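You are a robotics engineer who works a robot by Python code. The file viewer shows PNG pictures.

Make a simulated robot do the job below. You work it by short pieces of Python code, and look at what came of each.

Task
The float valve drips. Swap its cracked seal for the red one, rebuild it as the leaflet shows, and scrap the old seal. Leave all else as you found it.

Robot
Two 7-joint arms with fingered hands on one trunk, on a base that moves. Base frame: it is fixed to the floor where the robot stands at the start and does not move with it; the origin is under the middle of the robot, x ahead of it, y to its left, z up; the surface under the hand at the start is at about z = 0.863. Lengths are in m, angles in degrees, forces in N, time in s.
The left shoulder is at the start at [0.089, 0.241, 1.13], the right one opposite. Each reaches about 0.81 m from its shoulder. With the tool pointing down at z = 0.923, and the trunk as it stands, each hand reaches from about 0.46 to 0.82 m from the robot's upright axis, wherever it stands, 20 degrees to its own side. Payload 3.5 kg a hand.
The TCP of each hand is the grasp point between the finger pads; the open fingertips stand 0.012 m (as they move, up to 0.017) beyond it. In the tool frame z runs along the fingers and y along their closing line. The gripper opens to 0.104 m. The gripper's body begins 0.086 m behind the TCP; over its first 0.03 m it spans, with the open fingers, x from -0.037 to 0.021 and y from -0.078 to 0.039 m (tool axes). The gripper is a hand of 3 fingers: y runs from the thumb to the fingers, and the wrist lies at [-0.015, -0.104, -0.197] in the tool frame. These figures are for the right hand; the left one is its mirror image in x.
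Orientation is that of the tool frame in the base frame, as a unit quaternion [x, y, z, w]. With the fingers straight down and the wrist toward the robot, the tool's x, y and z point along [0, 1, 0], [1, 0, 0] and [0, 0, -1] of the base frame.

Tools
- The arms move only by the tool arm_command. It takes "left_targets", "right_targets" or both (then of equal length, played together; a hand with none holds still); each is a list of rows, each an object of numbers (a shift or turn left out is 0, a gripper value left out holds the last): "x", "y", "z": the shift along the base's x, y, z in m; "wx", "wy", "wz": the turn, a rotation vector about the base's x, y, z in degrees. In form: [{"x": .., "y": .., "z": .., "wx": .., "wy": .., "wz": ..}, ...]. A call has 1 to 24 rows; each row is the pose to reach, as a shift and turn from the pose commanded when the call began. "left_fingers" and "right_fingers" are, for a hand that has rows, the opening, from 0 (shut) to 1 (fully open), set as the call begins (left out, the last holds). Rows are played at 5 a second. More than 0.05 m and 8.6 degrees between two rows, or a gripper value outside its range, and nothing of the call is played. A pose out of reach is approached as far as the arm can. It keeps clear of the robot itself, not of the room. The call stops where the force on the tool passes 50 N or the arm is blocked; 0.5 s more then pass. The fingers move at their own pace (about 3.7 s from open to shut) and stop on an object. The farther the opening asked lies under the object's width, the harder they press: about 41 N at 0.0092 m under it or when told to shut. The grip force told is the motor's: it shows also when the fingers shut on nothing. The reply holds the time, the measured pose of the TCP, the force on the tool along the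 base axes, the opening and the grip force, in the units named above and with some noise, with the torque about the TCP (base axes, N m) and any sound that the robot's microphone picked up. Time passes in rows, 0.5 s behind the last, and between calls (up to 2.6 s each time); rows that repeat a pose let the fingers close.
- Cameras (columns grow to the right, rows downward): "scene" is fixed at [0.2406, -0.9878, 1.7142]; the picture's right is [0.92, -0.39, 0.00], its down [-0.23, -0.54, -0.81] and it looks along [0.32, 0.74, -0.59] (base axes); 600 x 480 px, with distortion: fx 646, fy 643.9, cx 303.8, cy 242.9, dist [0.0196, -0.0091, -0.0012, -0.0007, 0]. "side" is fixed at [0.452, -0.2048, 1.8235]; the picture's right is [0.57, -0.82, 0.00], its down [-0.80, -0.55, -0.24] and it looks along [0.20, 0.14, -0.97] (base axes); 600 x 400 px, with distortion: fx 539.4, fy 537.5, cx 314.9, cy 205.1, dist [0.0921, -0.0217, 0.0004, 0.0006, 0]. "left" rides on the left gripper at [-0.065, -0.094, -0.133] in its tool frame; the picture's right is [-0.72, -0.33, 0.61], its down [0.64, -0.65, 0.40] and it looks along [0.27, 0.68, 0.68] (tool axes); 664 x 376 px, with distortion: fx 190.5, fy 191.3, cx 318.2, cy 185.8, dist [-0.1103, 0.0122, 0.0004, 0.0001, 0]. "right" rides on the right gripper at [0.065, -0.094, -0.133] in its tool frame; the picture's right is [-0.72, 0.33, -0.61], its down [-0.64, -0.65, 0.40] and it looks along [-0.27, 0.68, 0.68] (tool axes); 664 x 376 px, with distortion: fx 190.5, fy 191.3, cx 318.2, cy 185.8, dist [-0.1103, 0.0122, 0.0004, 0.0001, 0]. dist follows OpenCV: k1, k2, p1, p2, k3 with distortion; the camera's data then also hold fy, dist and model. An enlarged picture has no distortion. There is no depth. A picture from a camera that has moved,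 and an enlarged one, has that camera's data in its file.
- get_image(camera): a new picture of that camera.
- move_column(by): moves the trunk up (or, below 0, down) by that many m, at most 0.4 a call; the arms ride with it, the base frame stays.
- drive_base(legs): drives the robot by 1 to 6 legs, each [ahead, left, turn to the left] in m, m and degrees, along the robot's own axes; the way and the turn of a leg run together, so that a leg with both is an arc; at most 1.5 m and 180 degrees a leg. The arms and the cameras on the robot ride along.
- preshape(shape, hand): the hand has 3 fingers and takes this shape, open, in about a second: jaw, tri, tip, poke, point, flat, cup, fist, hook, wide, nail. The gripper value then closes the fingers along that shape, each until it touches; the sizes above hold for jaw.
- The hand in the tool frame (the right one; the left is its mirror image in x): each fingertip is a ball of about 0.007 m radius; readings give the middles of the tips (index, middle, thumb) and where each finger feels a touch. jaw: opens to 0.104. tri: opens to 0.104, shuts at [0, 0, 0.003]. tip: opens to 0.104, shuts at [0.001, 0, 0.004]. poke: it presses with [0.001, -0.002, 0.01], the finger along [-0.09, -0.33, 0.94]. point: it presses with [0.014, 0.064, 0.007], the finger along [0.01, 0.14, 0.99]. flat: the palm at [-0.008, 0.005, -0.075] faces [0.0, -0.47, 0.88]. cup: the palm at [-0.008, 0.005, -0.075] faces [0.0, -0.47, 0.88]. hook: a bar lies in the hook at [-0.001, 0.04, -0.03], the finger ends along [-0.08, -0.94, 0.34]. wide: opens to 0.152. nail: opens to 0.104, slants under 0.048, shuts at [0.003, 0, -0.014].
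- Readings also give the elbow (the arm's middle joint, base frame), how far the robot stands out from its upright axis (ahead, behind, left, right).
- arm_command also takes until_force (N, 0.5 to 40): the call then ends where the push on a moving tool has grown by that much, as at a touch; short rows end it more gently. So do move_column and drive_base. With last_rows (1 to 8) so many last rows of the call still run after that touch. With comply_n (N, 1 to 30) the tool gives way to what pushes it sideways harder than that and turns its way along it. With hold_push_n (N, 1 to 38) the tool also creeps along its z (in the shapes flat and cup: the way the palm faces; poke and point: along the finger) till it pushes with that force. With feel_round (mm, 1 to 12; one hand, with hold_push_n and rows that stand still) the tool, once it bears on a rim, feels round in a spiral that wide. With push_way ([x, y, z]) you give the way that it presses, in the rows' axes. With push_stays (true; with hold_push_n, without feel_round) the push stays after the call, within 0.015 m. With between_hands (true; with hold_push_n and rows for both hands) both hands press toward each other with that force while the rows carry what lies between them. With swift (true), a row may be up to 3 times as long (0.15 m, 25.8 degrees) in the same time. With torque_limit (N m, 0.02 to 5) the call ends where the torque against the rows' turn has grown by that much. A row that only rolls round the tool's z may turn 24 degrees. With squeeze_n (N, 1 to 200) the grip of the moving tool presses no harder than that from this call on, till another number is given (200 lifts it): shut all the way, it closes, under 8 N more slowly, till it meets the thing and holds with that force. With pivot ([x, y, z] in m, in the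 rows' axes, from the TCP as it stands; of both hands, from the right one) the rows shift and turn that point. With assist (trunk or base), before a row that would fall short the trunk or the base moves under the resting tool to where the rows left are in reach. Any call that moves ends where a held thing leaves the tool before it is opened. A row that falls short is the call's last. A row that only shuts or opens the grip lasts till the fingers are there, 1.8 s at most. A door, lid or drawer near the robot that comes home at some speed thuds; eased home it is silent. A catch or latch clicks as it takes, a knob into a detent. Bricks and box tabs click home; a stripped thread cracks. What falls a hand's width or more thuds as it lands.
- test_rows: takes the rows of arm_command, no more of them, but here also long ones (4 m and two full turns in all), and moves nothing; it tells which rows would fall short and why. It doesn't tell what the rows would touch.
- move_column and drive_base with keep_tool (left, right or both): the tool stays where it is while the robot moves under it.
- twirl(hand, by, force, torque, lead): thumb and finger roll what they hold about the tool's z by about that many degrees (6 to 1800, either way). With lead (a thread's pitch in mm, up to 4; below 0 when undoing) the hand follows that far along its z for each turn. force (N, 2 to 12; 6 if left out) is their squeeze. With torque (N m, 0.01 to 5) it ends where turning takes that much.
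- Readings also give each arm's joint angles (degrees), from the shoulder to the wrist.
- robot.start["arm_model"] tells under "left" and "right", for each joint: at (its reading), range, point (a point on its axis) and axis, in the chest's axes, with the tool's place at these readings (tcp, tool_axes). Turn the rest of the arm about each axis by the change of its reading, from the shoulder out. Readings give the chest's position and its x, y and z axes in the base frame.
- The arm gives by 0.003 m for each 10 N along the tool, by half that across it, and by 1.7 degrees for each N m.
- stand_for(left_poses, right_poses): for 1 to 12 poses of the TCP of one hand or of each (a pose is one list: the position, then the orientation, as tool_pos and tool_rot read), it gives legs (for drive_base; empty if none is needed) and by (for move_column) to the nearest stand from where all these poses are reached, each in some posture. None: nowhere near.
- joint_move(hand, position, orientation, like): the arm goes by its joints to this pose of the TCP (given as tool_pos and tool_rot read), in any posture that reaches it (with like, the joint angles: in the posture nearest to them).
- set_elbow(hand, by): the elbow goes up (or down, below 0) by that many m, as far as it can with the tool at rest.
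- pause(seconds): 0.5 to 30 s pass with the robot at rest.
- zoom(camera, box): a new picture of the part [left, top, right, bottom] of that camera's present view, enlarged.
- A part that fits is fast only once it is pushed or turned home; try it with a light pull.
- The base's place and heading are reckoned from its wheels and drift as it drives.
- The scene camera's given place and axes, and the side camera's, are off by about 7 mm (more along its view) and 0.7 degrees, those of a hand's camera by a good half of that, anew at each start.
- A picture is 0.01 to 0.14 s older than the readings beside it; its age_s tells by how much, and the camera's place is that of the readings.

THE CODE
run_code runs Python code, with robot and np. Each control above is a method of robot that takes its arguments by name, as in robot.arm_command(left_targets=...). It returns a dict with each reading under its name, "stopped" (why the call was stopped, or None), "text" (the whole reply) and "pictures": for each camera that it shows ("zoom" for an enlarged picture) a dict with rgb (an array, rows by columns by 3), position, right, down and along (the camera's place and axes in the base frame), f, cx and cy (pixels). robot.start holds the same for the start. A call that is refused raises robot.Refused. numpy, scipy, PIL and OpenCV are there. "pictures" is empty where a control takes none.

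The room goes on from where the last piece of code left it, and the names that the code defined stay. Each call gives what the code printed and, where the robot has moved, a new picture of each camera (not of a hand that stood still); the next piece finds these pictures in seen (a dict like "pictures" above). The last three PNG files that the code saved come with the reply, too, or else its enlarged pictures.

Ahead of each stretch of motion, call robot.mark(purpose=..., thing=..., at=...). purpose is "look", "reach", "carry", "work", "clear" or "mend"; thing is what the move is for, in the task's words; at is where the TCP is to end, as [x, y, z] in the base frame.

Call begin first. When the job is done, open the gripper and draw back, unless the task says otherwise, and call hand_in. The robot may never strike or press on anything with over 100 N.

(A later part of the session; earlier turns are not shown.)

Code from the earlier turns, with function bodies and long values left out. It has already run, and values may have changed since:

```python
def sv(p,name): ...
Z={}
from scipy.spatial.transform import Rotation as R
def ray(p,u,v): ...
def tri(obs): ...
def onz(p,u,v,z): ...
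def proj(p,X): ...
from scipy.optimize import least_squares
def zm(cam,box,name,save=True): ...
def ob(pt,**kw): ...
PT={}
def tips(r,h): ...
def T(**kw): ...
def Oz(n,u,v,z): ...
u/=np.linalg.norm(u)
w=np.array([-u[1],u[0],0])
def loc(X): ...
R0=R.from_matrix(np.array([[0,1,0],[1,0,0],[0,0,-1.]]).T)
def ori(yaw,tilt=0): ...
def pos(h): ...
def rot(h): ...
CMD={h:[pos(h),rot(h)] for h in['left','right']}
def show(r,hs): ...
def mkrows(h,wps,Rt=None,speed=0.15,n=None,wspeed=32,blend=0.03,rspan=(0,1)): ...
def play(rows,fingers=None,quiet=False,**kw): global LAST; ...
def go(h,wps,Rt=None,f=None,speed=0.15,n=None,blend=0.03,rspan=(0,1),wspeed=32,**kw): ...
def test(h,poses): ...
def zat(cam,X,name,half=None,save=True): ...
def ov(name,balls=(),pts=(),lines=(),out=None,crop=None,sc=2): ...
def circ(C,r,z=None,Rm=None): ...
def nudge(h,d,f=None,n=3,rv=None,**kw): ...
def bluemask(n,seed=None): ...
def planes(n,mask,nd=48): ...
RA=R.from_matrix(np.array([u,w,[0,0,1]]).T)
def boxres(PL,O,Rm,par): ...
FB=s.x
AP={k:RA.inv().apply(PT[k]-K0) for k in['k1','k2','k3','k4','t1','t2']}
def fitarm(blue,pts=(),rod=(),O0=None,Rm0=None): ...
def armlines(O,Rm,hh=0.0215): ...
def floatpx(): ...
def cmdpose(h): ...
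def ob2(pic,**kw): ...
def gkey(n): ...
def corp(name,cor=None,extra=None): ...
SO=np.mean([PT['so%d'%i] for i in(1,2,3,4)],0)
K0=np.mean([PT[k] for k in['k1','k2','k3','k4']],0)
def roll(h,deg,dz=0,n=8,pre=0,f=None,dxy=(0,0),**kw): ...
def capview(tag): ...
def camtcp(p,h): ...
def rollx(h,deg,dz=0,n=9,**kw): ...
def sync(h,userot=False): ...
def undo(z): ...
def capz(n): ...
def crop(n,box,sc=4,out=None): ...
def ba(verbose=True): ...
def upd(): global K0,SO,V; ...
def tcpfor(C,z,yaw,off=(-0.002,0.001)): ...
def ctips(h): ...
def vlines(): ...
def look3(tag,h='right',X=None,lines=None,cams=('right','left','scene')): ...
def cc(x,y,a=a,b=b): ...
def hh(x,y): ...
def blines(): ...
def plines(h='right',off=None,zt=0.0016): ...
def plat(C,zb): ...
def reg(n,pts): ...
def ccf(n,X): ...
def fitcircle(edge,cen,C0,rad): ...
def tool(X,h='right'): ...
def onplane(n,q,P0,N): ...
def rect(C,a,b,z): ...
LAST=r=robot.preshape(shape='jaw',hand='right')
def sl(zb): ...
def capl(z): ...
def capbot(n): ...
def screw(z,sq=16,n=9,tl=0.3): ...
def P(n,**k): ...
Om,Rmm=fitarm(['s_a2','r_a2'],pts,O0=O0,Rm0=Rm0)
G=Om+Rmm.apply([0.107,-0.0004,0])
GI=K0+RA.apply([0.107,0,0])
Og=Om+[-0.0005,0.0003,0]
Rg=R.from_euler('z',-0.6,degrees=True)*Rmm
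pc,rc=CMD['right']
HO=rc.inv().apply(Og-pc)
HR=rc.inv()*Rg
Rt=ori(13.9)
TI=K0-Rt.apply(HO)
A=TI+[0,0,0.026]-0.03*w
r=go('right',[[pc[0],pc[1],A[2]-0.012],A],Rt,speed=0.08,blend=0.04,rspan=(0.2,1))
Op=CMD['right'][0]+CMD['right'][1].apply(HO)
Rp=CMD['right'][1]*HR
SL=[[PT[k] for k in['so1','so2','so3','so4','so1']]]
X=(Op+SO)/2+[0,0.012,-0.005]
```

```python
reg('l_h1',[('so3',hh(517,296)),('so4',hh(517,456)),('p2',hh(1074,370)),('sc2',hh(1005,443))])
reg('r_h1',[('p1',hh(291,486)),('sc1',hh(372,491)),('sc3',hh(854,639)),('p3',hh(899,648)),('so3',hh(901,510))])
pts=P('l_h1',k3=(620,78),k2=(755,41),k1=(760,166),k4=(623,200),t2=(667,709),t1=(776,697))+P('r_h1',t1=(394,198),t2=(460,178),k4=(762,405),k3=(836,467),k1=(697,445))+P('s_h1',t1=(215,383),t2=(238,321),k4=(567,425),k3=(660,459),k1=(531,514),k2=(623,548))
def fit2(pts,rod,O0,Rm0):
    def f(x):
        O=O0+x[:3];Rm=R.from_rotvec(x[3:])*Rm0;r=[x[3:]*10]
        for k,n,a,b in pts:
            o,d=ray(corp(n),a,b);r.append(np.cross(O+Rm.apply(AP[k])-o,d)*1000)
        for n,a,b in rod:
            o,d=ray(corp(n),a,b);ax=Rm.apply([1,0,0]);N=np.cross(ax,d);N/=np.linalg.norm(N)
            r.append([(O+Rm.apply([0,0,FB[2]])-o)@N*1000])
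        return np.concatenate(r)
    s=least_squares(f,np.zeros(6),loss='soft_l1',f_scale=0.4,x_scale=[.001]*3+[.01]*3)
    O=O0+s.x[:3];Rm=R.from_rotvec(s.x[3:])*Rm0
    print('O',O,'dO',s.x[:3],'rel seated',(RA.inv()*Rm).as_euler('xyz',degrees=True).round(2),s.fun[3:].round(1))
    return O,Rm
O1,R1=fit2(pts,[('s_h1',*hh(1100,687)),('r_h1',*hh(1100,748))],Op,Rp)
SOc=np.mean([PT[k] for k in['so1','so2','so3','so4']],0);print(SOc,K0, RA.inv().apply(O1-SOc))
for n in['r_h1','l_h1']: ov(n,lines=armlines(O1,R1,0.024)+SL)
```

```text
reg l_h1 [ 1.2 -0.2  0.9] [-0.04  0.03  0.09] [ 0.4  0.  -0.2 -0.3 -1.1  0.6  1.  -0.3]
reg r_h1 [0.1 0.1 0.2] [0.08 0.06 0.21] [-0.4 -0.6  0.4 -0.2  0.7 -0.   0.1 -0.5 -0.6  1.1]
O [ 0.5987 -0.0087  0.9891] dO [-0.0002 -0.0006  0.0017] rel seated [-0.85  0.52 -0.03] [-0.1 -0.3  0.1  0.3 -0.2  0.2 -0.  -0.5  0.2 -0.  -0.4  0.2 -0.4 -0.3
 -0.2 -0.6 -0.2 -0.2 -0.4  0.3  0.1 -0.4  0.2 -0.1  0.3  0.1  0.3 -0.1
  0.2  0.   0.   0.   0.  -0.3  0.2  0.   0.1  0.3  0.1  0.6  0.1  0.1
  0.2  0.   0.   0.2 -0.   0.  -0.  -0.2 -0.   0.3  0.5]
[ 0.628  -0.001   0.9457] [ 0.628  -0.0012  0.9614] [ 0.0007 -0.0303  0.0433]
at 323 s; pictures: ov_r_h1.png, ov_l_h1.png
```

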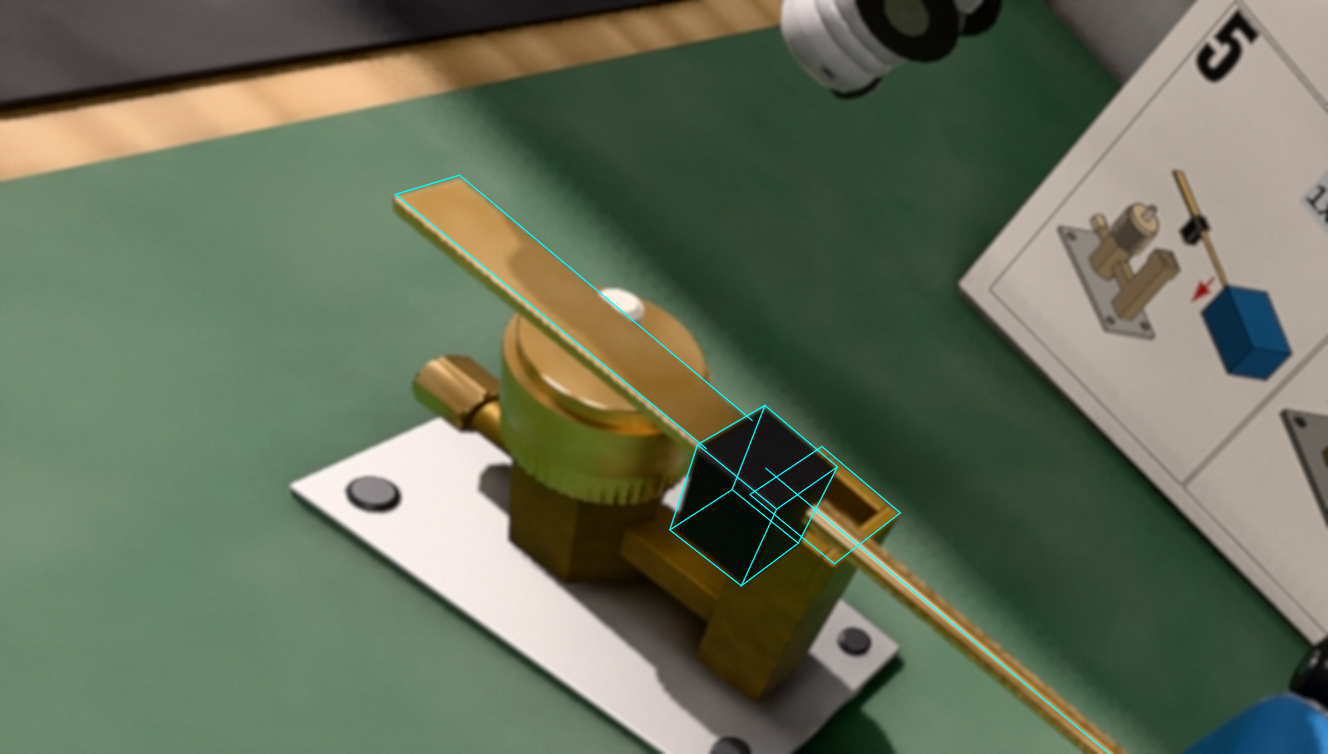

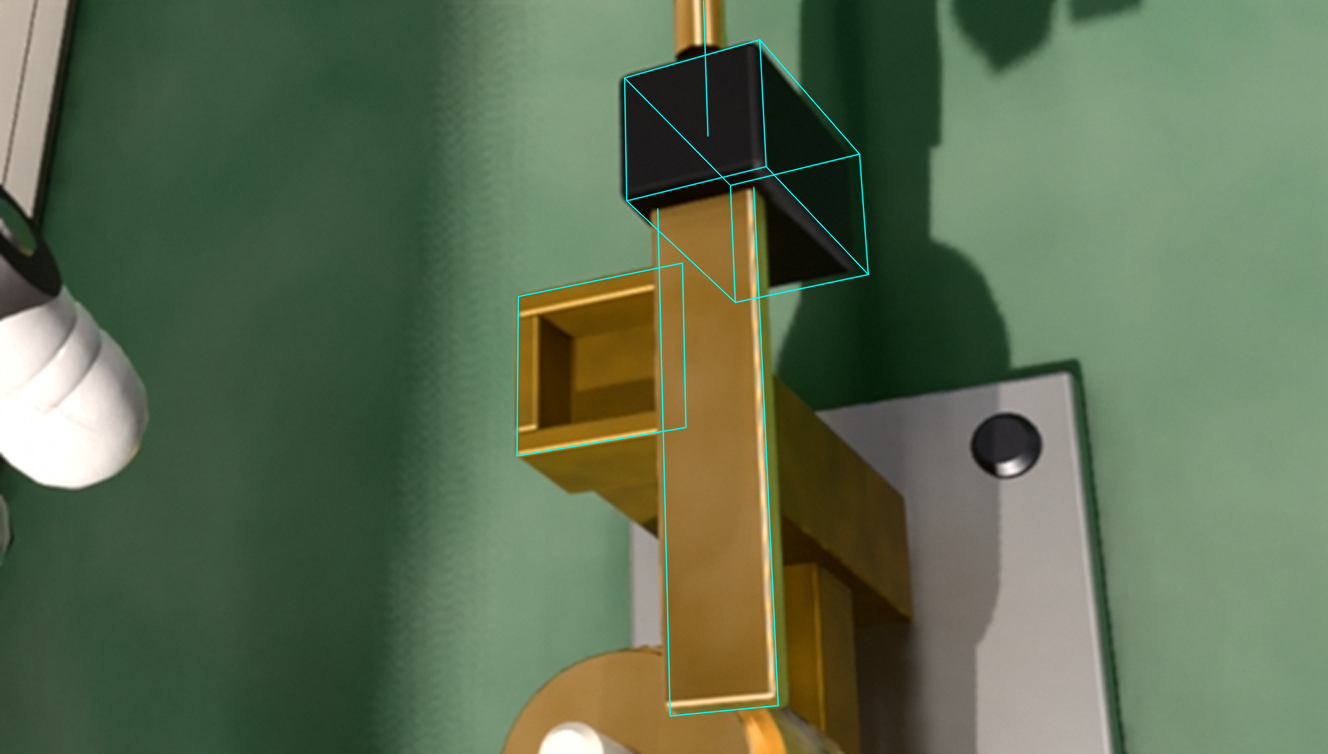

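```python
d=np.array([SOc[0],SOc[1],0.9715])-O1
c=CMD['right'][0]
r=go('right',[c+[d[0],d[1],-0.004],c+d],None,speed=0.04,blend=0.015)
Op=O1+d;Rp=RA
X=SOc+[0,0.012,0.008]
def shots(t):
    zat('right',X,'r_'+t,None,False);zat('left',X,'l_'+t,None,False);zm('side',[218,150,318,217],'s_'+t,False);zat('scene',X,'c_'+t,None,False)
shots('h2')
for n in['r_h2','l_h2','s_h2']: ov(n)
```

```text
t 325.1 stopped: None
  right [0.6533, -0.105, 0.968] rpy [-0.5  0.1 14.1] F [0.7, -0.4, -0.4] T [0.0, 0.02, -0.01] open 0.0447 grip 19.5 
   tips [[0.0071, 0.0293, 0.0042], [-0.0104, 0.0309, 0.0046], [-0.0013, -0.0336, 0.0031]] q [95.7, 26.0, -75.5, 81.0, -120.5, 72.8, -139.2]
   right_touch : [[0.0065, 0.0256, 0.004], [-0.01, 0.0254, 0.0038], [-0.0007, -0.029, 0.003]]
   right joints allow a turn about the tool's z of : [90.0, -20.0]
at 325 s; pictures: scene, right, side, ov_r_h2.png, ov_l_h2.png, ov_s_h2.png
```

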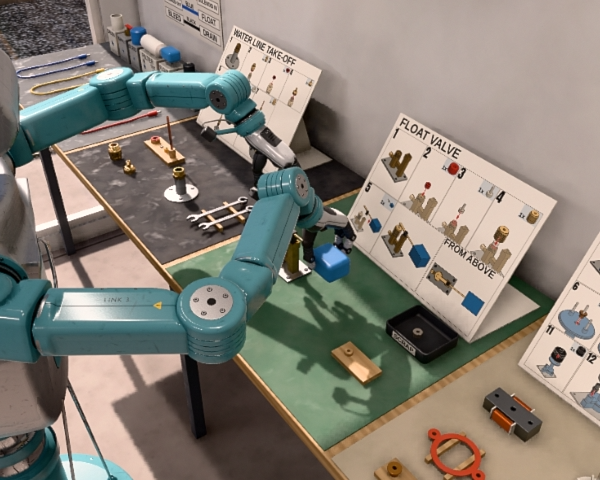

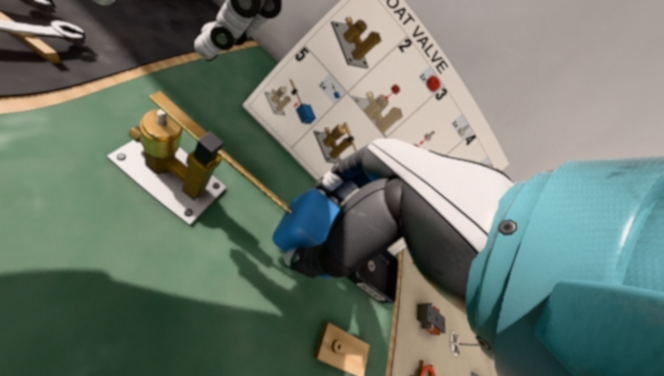

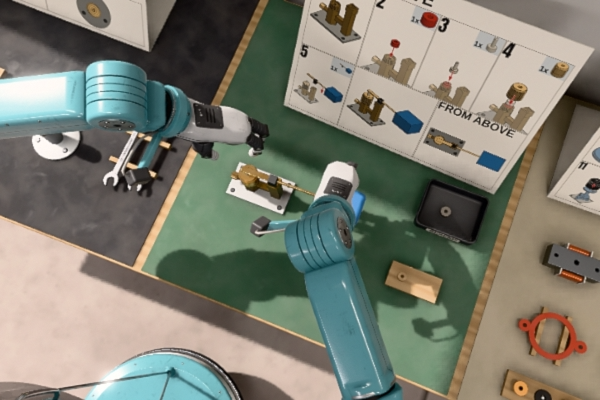

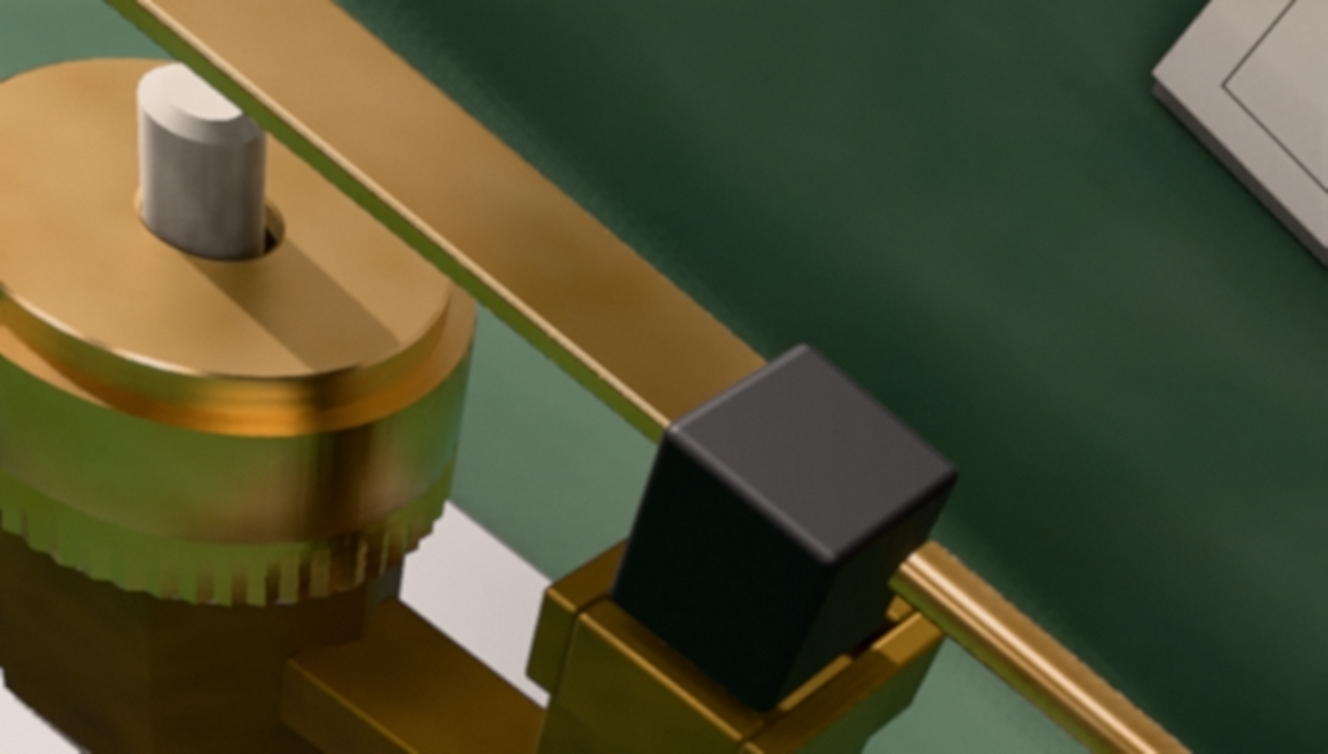

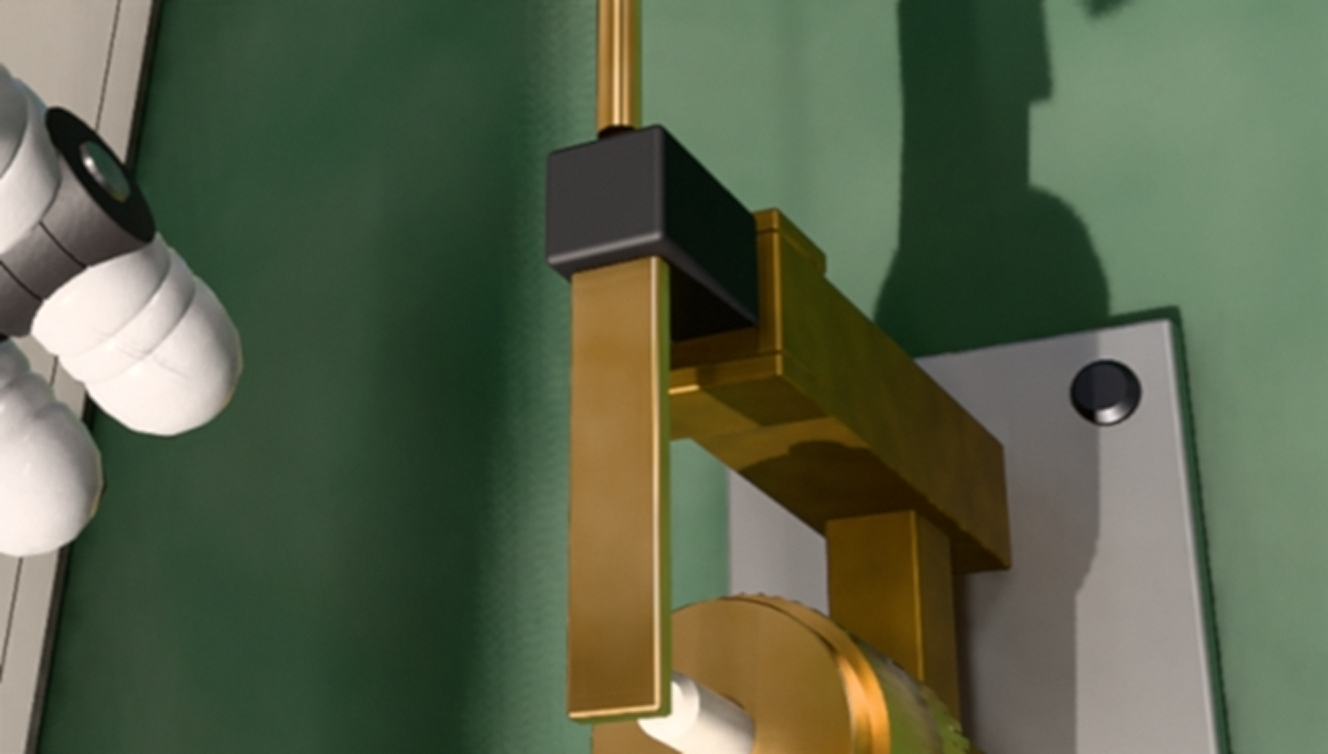

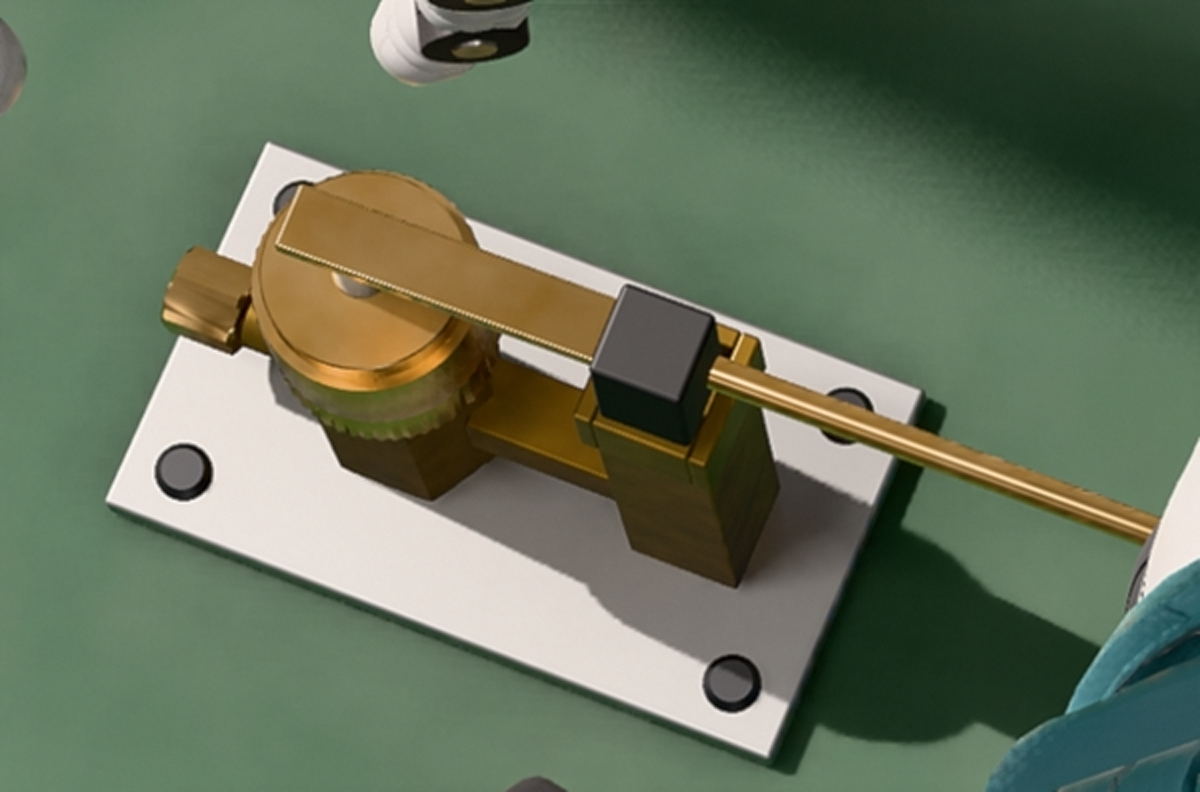

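```python
reg('l_h2',[('so2',hh(776,207)),('so1',hh(781,373)),('p2',hh(1171,319)),('sc2',hh(1105,391))])
reg('r_h2',[('so1',hh(549,587)),('hole',hh(210,215))])
pts=P('l_h2',k3=(546,153),k2=(662,123),k1=(664,237),k4=(546,265),t2=(568,717),t1=(660,709))+P('r_h2',k1=(665,430),k4=(804,343),k3=(959,472),k2=(828,565))+P('s_h2',k4=(624,284),k3=(716,316),k2=(680,402),k1=(590,369),t2=(300,184),t1=(275,245))
O2,R2=fit2(pts,[('s_h2',*hh(1148,527)),('r_h2',*hh(1140,750)),('l_h2',*hh(619,5))],Op,Rp)
print(RA.inv().apply(O2-SOc)*1000)
b1=T(l_h2=hh(757,324),r_h2=hh(613,598),s_h2=hh(601,415));b2=T(l_h2=hh(754,215),r_h2=hh(764,713),s_h2=hh(688,446))
print(b1,b2)
for b in(b1,b2): print(RA.inv().apply(np.array(b)-SOc)*1000)
print([ (k,(RA.inv().apply(PT[k]-SOc)*1000).round(1)) for k in['so1','so2','so3','so4','k1','k2','k3','k4']])
```

```text
reg l_h2 [1.7 0.4 1. ] [ 0.06 -0.02 -0.03] [ 0.7  0.3 -0.3 -0.  -0.4 -0.  -0.  -0.3]
reg r_h2 [-0.2  0.6  0.7] [-0.1   0.08  0.16] [-0.6  0.4  0.6 -0.3]
O [ 0.6255 -0.003   0.9724] dO [-0.0025 -0.0019  0.0009] rel seated [0.51 2.23 1.26] [-0.1 -0.1 -0.   0.1  0.1  0.   0.1  0.   0.1  0.2 -0.1  0.1 -0.3 -0.
 -0.2 -0.3  0.1 -0.2  0.1 -0.1  0.   0.1 -0.   0.1 -0.1  0.1 -0.   0.
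  0.3  0.1  0.3  0.1  0.1 -0.2  0.1 -0.   0.  -0.1 -0.   0.3 -0.2  0.
 -0.2 -0.2 -0.1 -0.1  0.1  0.  -0.   0.1  0. ]
[ 1.3009 -2.8745 26.6798]
(array([0.6175, 0.0024, 0.9497]), [0.2, 0.2, 0.2]) (array([ 0.6206, -0.0105,  0.9496]), [0.1, 0.1, 0.1])
[[  -5.7154   -9.4781    3.9062]
 [-294.1781 -370.2098 -745.7482]]
[[   7.493    -9.3636    3.8997]
 [-219.8927 -490.5497 -845.7482]]
[('so1', array([-10. , -10. ,  -0.1])), ('so2', array([  9.8, -10.4,   0.2])), ('so3', array([10.2, 10.1,  0. ])), ('so4', array([-10. ,  10.3,  -0.1])), ('k1', array([-6.4, -6.7, 15.5])), ('k2', array([ 6.7, -6.8, 16.2])), ('k3', array([ 6.7,  6.8, 15.6])), ('k4', array([-6.4,  6.6, 15.3]))]
at 325 s; pictures: none, as the robot has not moved
```

```python
shots('h3')
for n in['r_h3','l_h3','s_h3']: ov(n,lines=armlines(O2,R2,0.023)+SL)
print([Z[n].get('age_s') for n in ['r_h2','l_h2','s_h2','r_h3']])
```

```text
[0.028, 0.028, 0.064, 0.028]
at 325 s; pictures: ov_r_h3.png, ov_l_h3.png, ov_s_h3.png
```

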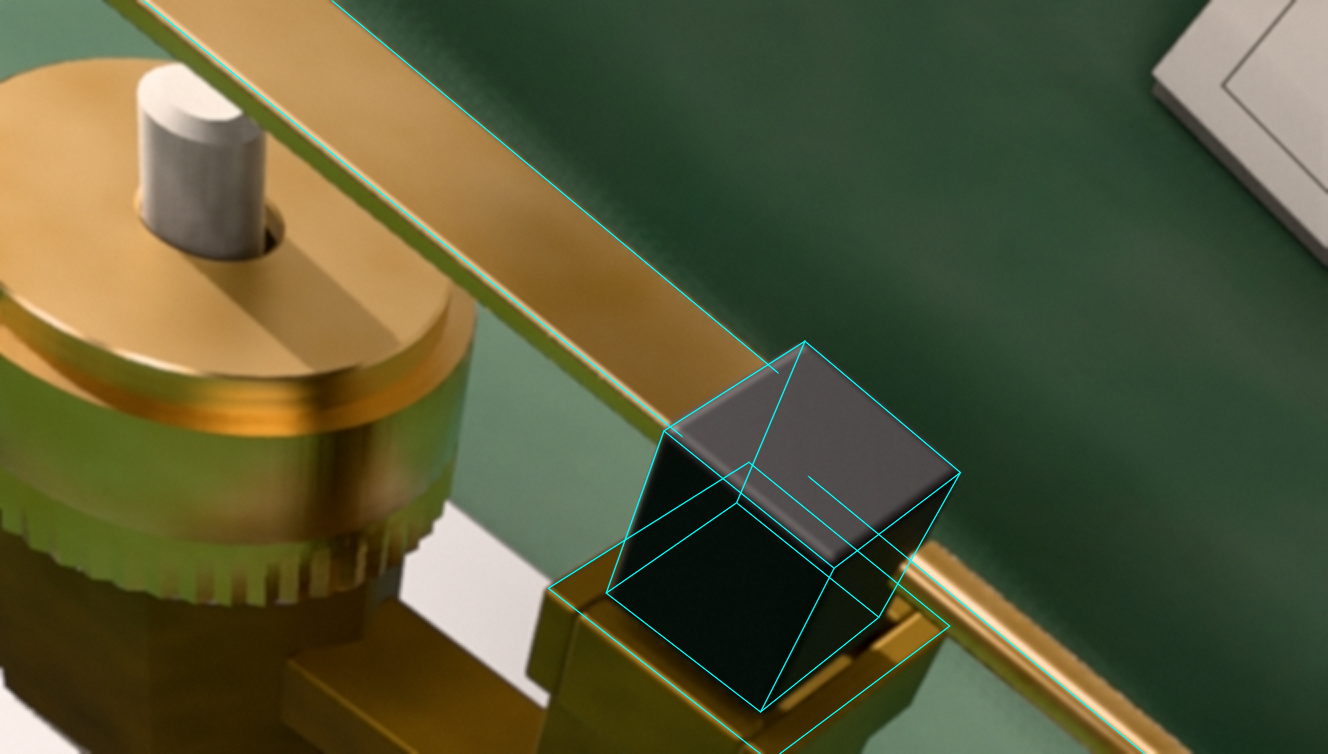

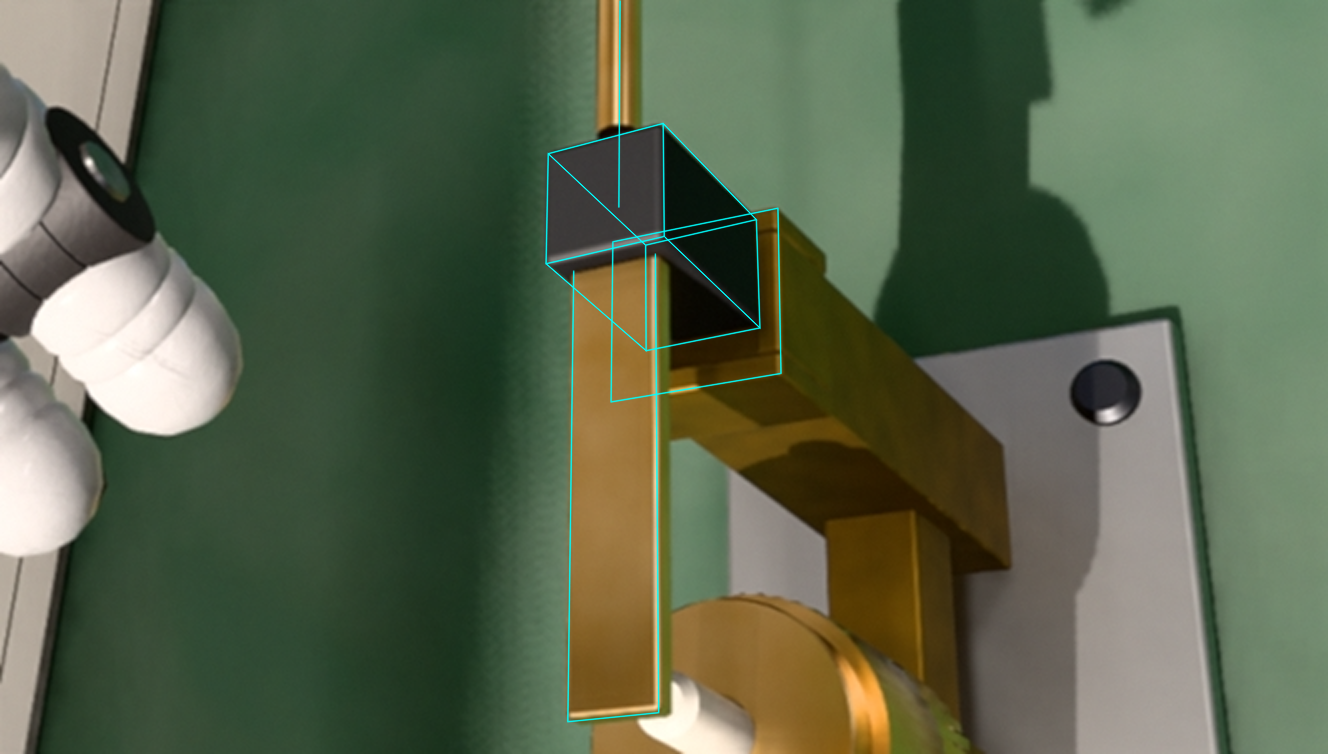

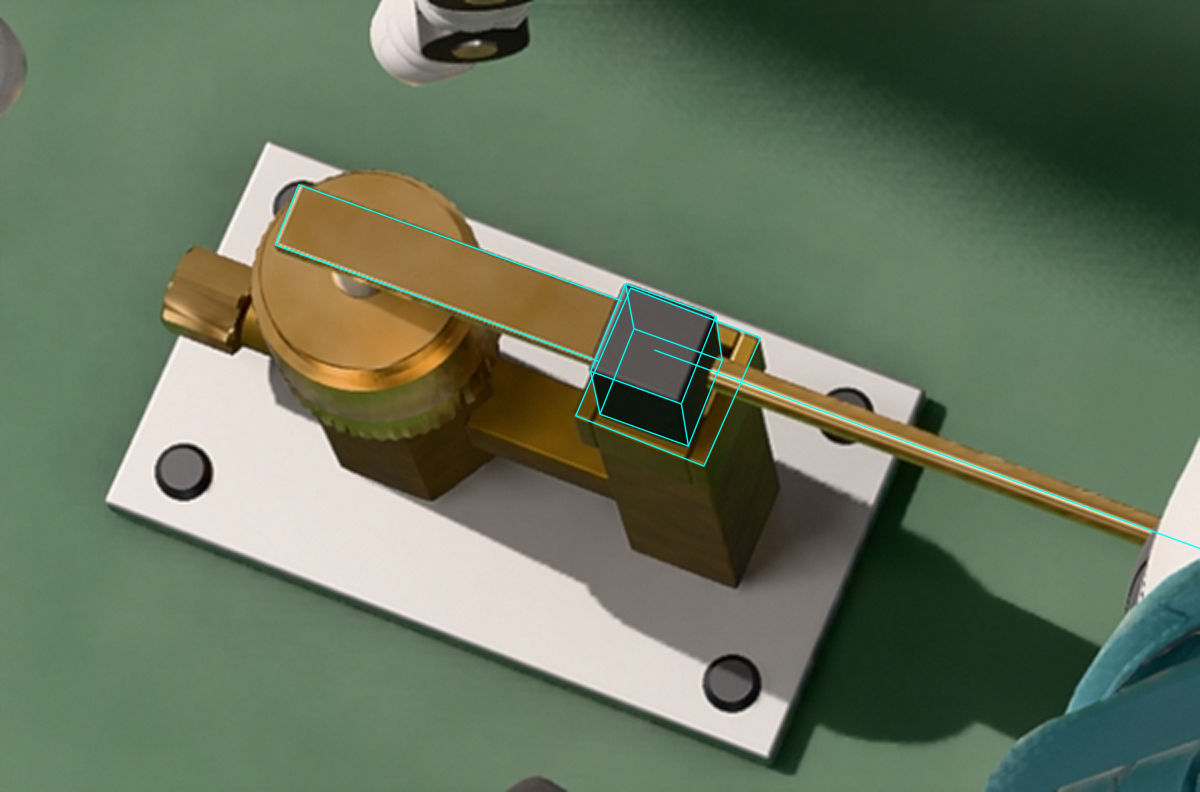

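```python
def nc(n,a,b):
    p=Z[n];x,y=hh(a,b);return np.array([(x-p['cx'])/p['f'],(y-p['cy'])/p['f']])
for n,L in [('r_g2',[(654,333),(571,261),(493,306),(130,13)]),('r_h1',[(836,467),(762,405),(697,445),(394,198)]),('r_h2',[(959,472),(804,343),(665,430)])]:
    print(n,[nc(n,*q).round(4) for q in L])
p=corp('r_h2');print((O2-p['position'])@p['along'],RA.inv().apply(p['right']),RA.inv().apply(p['down']),RA.inv().apply(O2-p['position']))
print(LAST['text'])
zat('left',O2+0.107*u,'l_f',None,False);ov('l_f',lines=armlines(O2,R2,0.023))
zat('scene',O2+0.107*u,'c_f',None,False);ov('c_f',lines=armlines(O2,R2,0.023))
```

```text
r_g2 [array([-0.5046, -0.2298]), array([-0.5803, -0.2954]), array([-0.6514, -0.2544]), array([-0.9822, -0.5214])]
r_h1 [array([-0.5088, -0.2321]), array([-0.5892, -0.2995]), array([-0.6599, -0.256 ]), array([-0.9892, -0.5245])]
r_h2 [array([-0.5134, -0.2322]), array([-0.5946, -0.2997]), array([-0.6675, -0.2542])]
0.1378382683845483 [0.7136 0.3324 0.6167] [ 0.6487 -0.6461 -0.4023] [-0.0429  0.0894 -0.1297]
time_s: 325.1
left_tool_pos: [0.6162, 0.0602, 1.0264]
left_tool_rot: [0.925, 0.379, 0.001, 0.002]
left_ft_force: [-0.3, -0.8, -0.6]
left_ft_torque: [0.03, 0.01, 0.0]
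left_opening: 0.0442
left_finger_force: 0.0
left_shape: jaw
left_fingertips: [[-0.0058, 0.0302, 0.0038], [0.0114, 0.0278, 0.0038], [-0.0002, -0.0309, 0.0031]]
left_joint angles: [106.9, 26.1, -82.3, 79.1, 87.9, -64.4, 8.8]
left_elbow: [0.3707, 0.3479, 1.1666]
right_tool_pos: [0.6533, -0.105, 0.968]
right_tool_rot: [0.615, 0.788, -0.003, 0.003]
right_ft_force: [0.7, -0.4, -0.4]
right_ft_torque: [0.0, 0.02, -0.01]
right_opening: 0.0447
right_finger_force: 19.5
right_shape: jaw
right_fingertips: [[0.0071, 0.0293, 0.0042], [-0.0104, 0.0309, 0.0046], [-0.0013, -0.0336, 0.0031]]
right_touch: [[0.0065, 0.0256, 0.004], [-0.01, 0.0254, 0.0038], [-0.0007, -0.029, 0.003]]
right_joint angles: [95.7, 26.0, -75.5, 81.0, -120.5, 72.8, -139.2]
right_elbow: [0.3704, -0.3461, 1.1158]
right joints allow a turn about the tool's z of: [90.0, -20.0]
trunk travel left (down, up): [-0.23, 0.524]
robot x, y, heading: [-0.001, -0.001, -0.1]
stands out: [0.72, 0.24, 0.417, 0.42]
chest position: [0.0673, 0.0008, 1.1371]
chest axes: [[0.9819, 0.0, -0.1894], [0.0, 1.0, 0.0], [0.1894, 0.0, 0.9819]]
at 325 s; pictures: ov_l_f.png, ov_c_f.png
```

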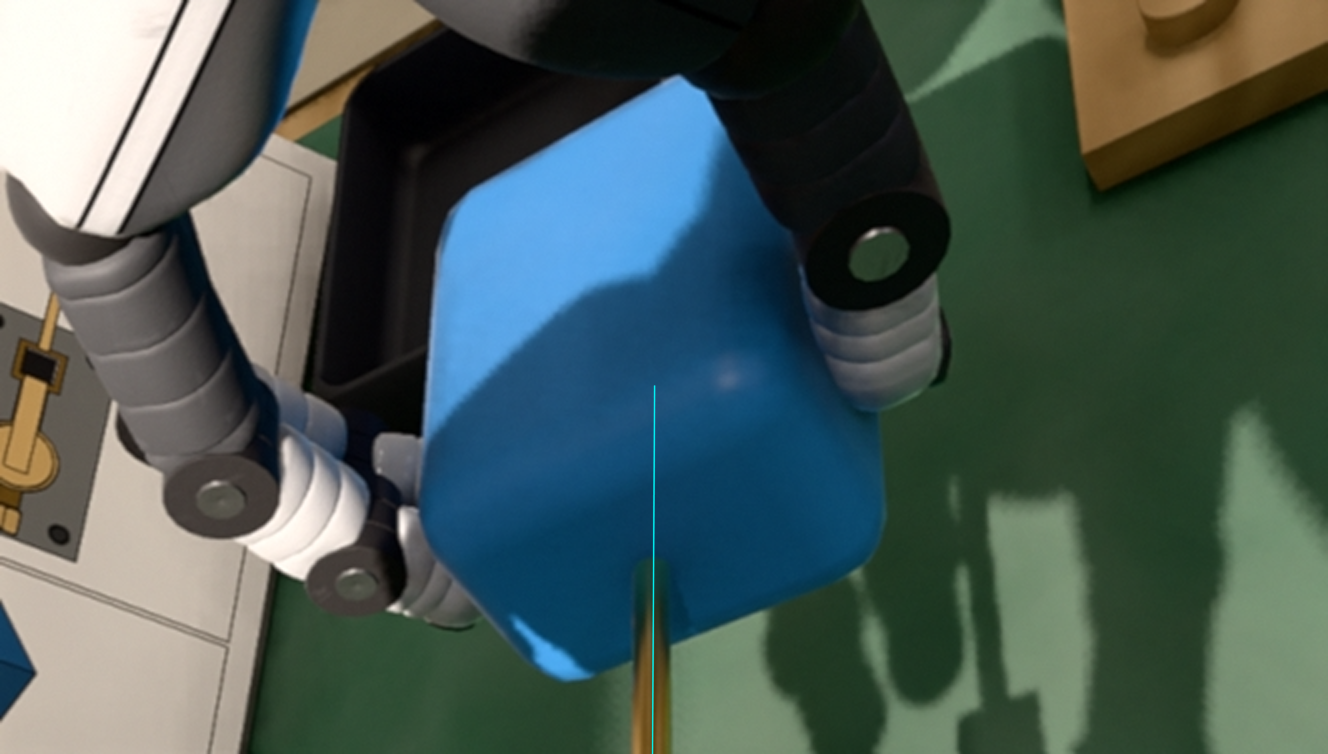

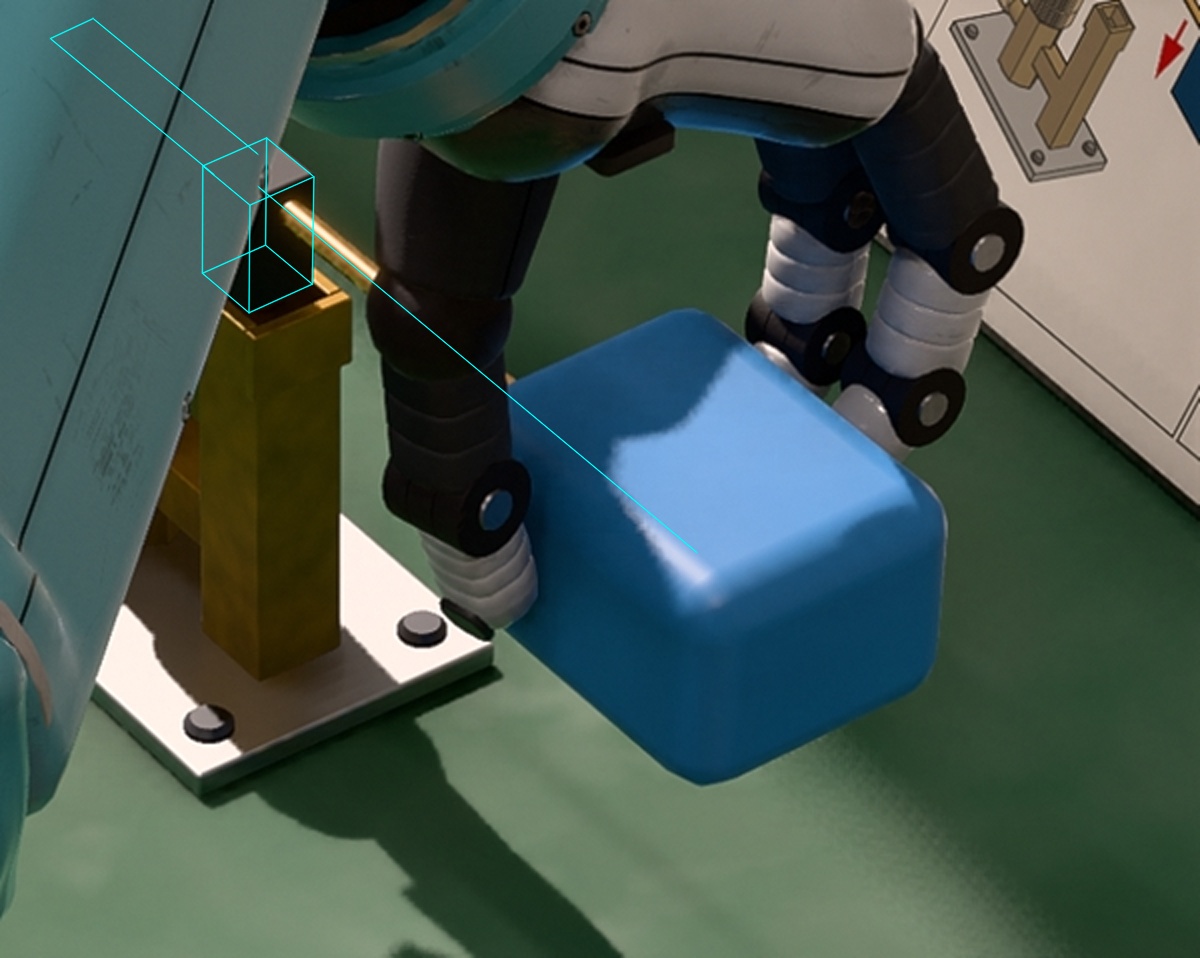

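```python
def aim(O,Rm,zb,extra=np.zeros(3),k=1.0):
    B=O+Rm.apply([0,0,-0.023]);dR=R.from_rotvec((RA*Rm.inv()).as_rotvec()*k)
    pc,rc=CMD['right']
    return np.array([SOc[0],SOc[1],SOc[2]+zb])+dR.apply(pc-B)+extra, dR*rc
pt,rt=aim(O2,R2,0.0012,extra=-0.0003*u,k=0.9)
print(pt-CMD['right'][0])
r=go('right',[pt],rt,n=3)
shots('h4')
Op=SOc+[0,0,0.0242]
for n in['r_h4','l_h4','s_h4']: ov(n,lines=armlines(Op,RA,0.023)+SL if n[0]=='s' else ())
```

```text
[0.0004 0.0015 0.0012]
t 325.9 stopped: None
  right [0.6536, -0.1027, 0.9696] rpy [-2.2  0.4 13.1] F [0.3, -0.2, -0.9] T [-0.02, 0.0, -0.01] open 0.0447 grip 19.8 
   tips [[0.0071, 0.0293, 0.0042], [-0.0104, 0.0309, 0.0046], [-0.0013, -0.0336, 0.0031]] q [96.6, 24.7, -76.5, 80.6, -121.8, 74.6, -137.9]
   right_touch : [[0.0062, 0.0247, 0.0042], [-0.0101, 0.0248, 0.0038], [-0.0008, -0.0294, 0.003]]
   right joints allow a turn about the tool's z of : [80.0, -20.0]
at 326 s; pictures: scene, side, ov_r_h4.png, ov_l_h4.png, ov_s_h4.png
```

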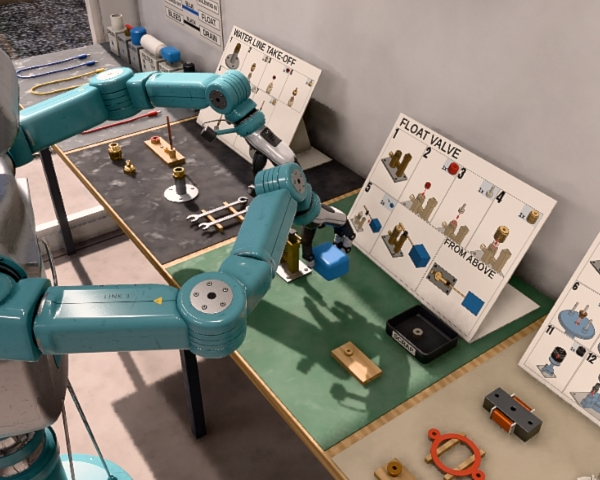

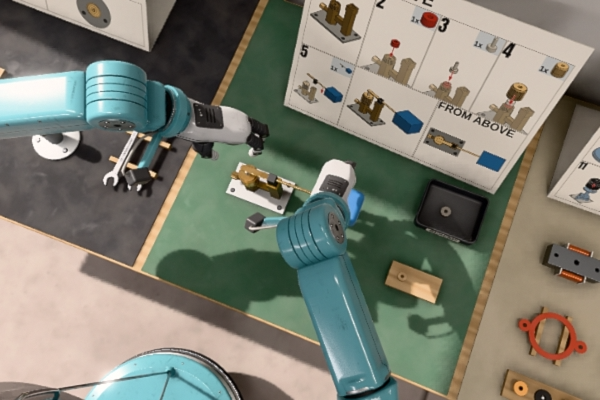

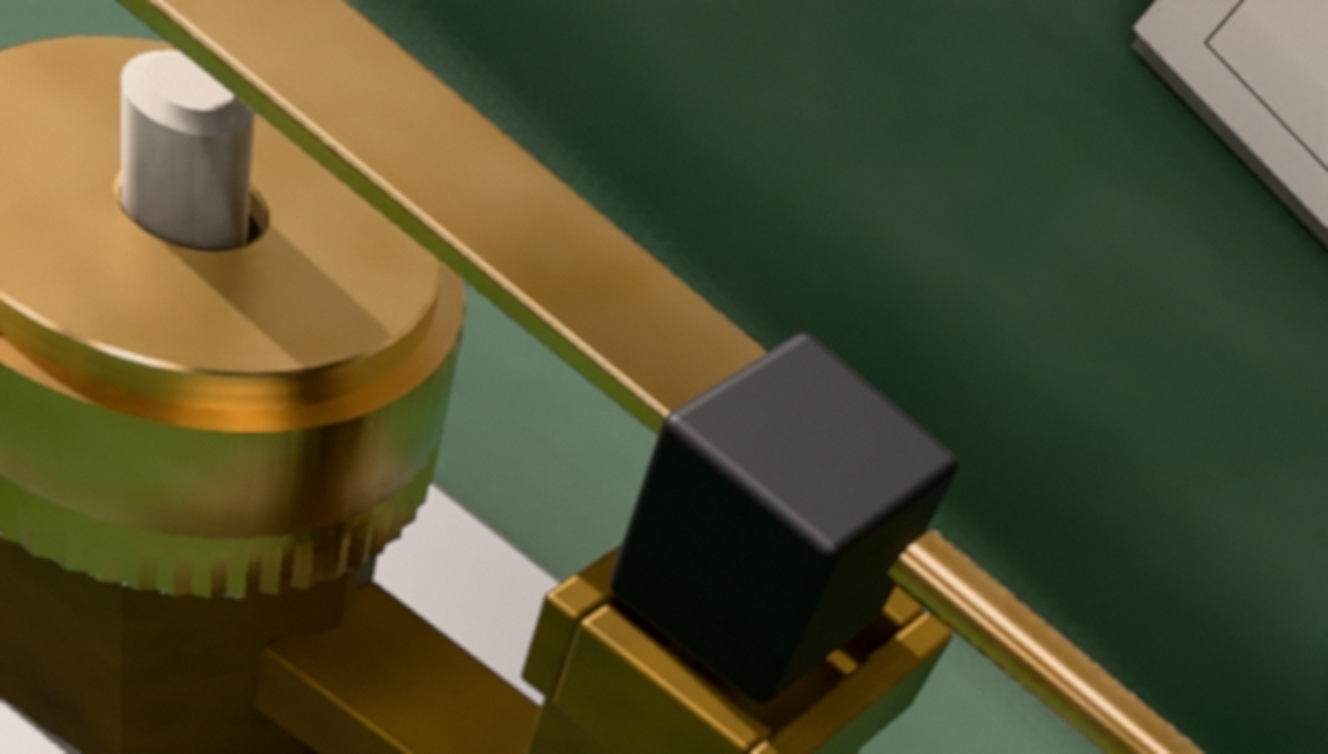

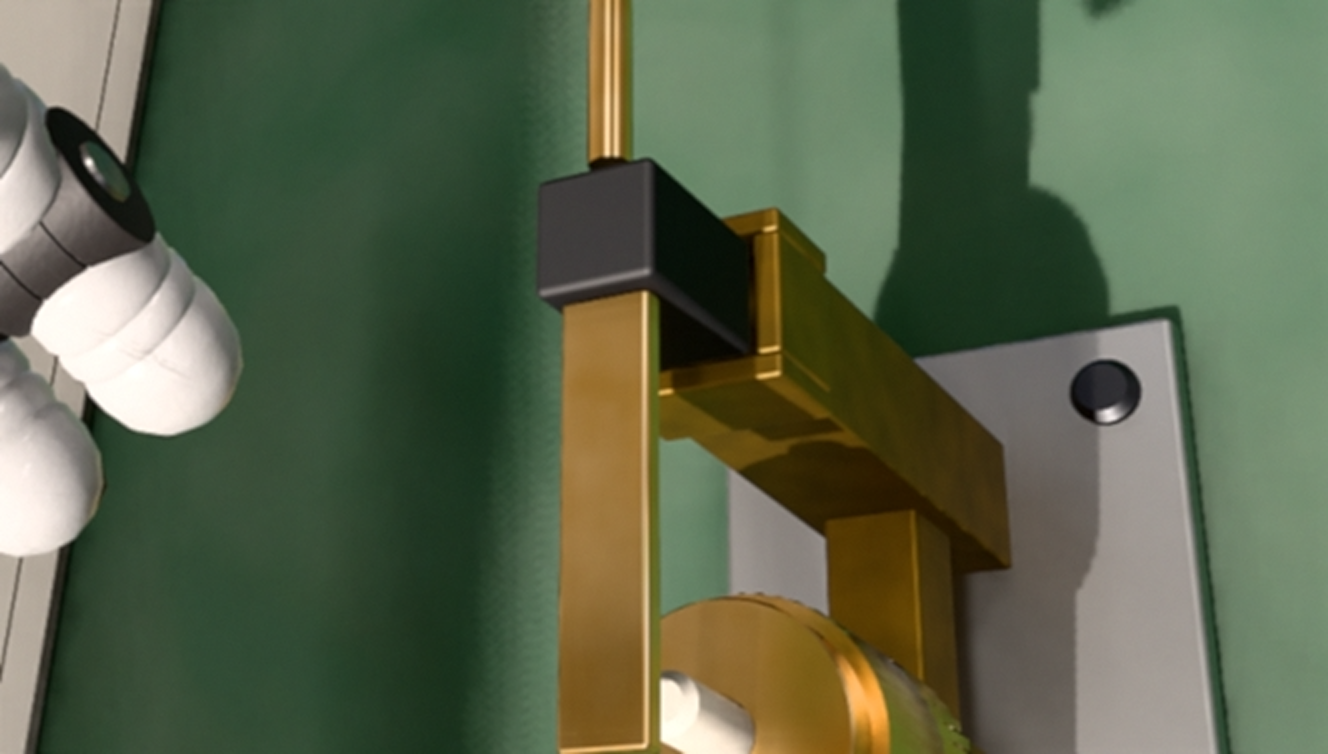

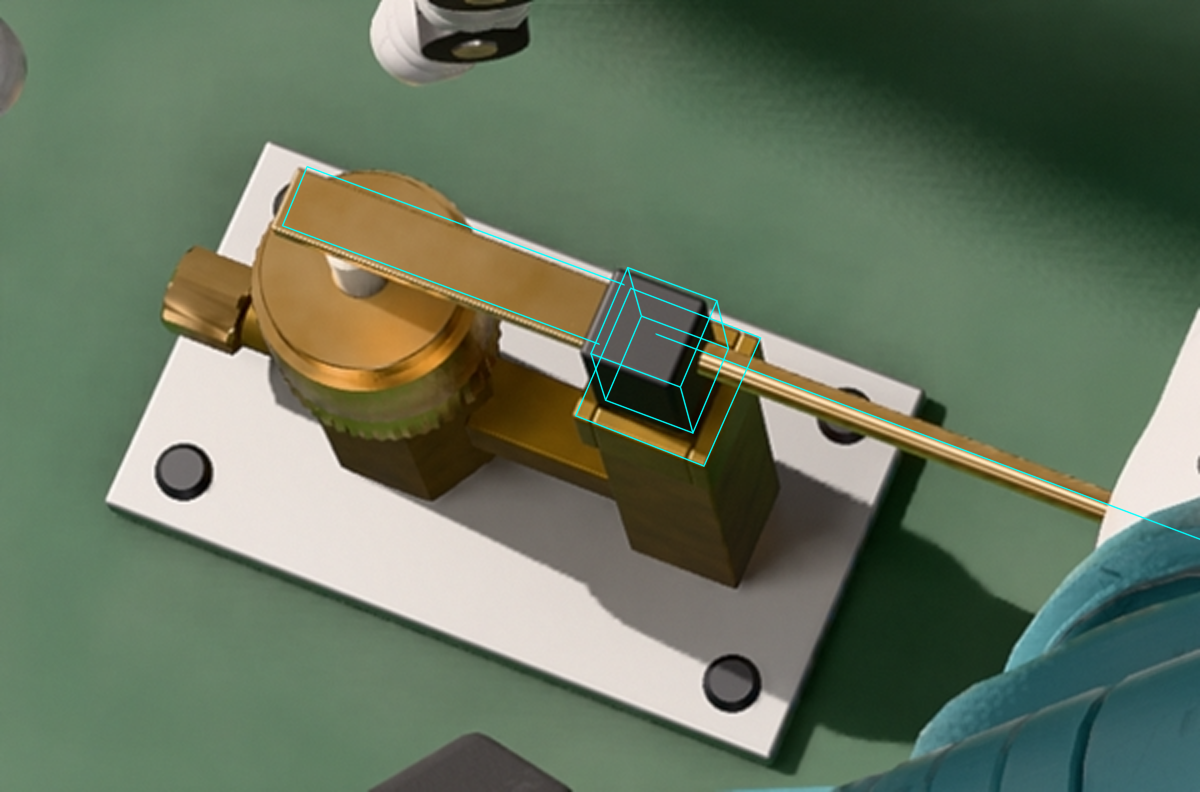

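```python
reg('l_h4',[('so2',hh(776,207)),('so1',hh(781,373)),('p2',hh(1171,319)),('sc2',hh(1105,391))])
reg('r_h4',[('so1',hh(549,593)),('hole',hh(192,202))])
pts=P('l_h4',k3=(539,184),k2=(652,157),k1=(654,271),k4=(538,296),t2=(559,754),t1=(650,746))+P('r_h4',k1=(665,419),k4=(804,332),k3=(959,462),k2=(828,554))+P('s_h4',k4=(616,269),k3=(708,301),k2=(672,388),k1=(582,355),t2=(298,167),t1=(273,229))
O4,R4=fit2(pts,[('s_h4',*hh(1100,503)),('r_h4',*hh(1160,750)),('l_h4',*hh(610,5))],Op,RA)
print(RA.inv().apply(O4-SOc)*1000,RA.inv().apply(O4+R4.apply([0,0,-.023])-SOc)*1000)
shots('h5')
for n in['l_h5','s_h5','c_h5']: ov(n,lines=armlines(O4,R4,0.023)+SL)
```

```text
reg l_h4 [1.7 0.4 1. ] [ 0.06 -0.03 -0.03] [ 0.7  0.4 -0.3 -0.  -0.4 -0.  -0.  -0.3]
reg r_h4 [-0.1  0.4  0.3] [-0.07  0.05  0.12] [-0.4  0.3  0.4 -0.3]
O [ 0.627  -0.0002  0.9704] dO [-0.001   0.0009  0.0004] rel seated [0.42 0.12 0.24] [ 0.   0.  -0.   0.3  0.1  0.1  0.  -0.   0.   0.1 -0.1  0.1 -0.2 -0.1
 -0.1 -0.4  0.1 -0.2  0.2 -0.2  0.   0.2 -0.   0.1 -0.   0.2  0.1  0.1
  0.3  0.2  0.3  0.1  0.1 -0.2 -0.  -0.  -0.3 -0.1 -0.1  0.  -0.  -0.
 -0.1 -0.3 -0.1 -0.2  0.1 -0.   0.1 -0.2 -0. ]
[-1.052  -0.7484 24.6091] [-1.1006 -0.5808  1.6098]
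at 326 s; pictures: ov_l_h5.png, ov_s_h5.png, ov_c_h5.png
```

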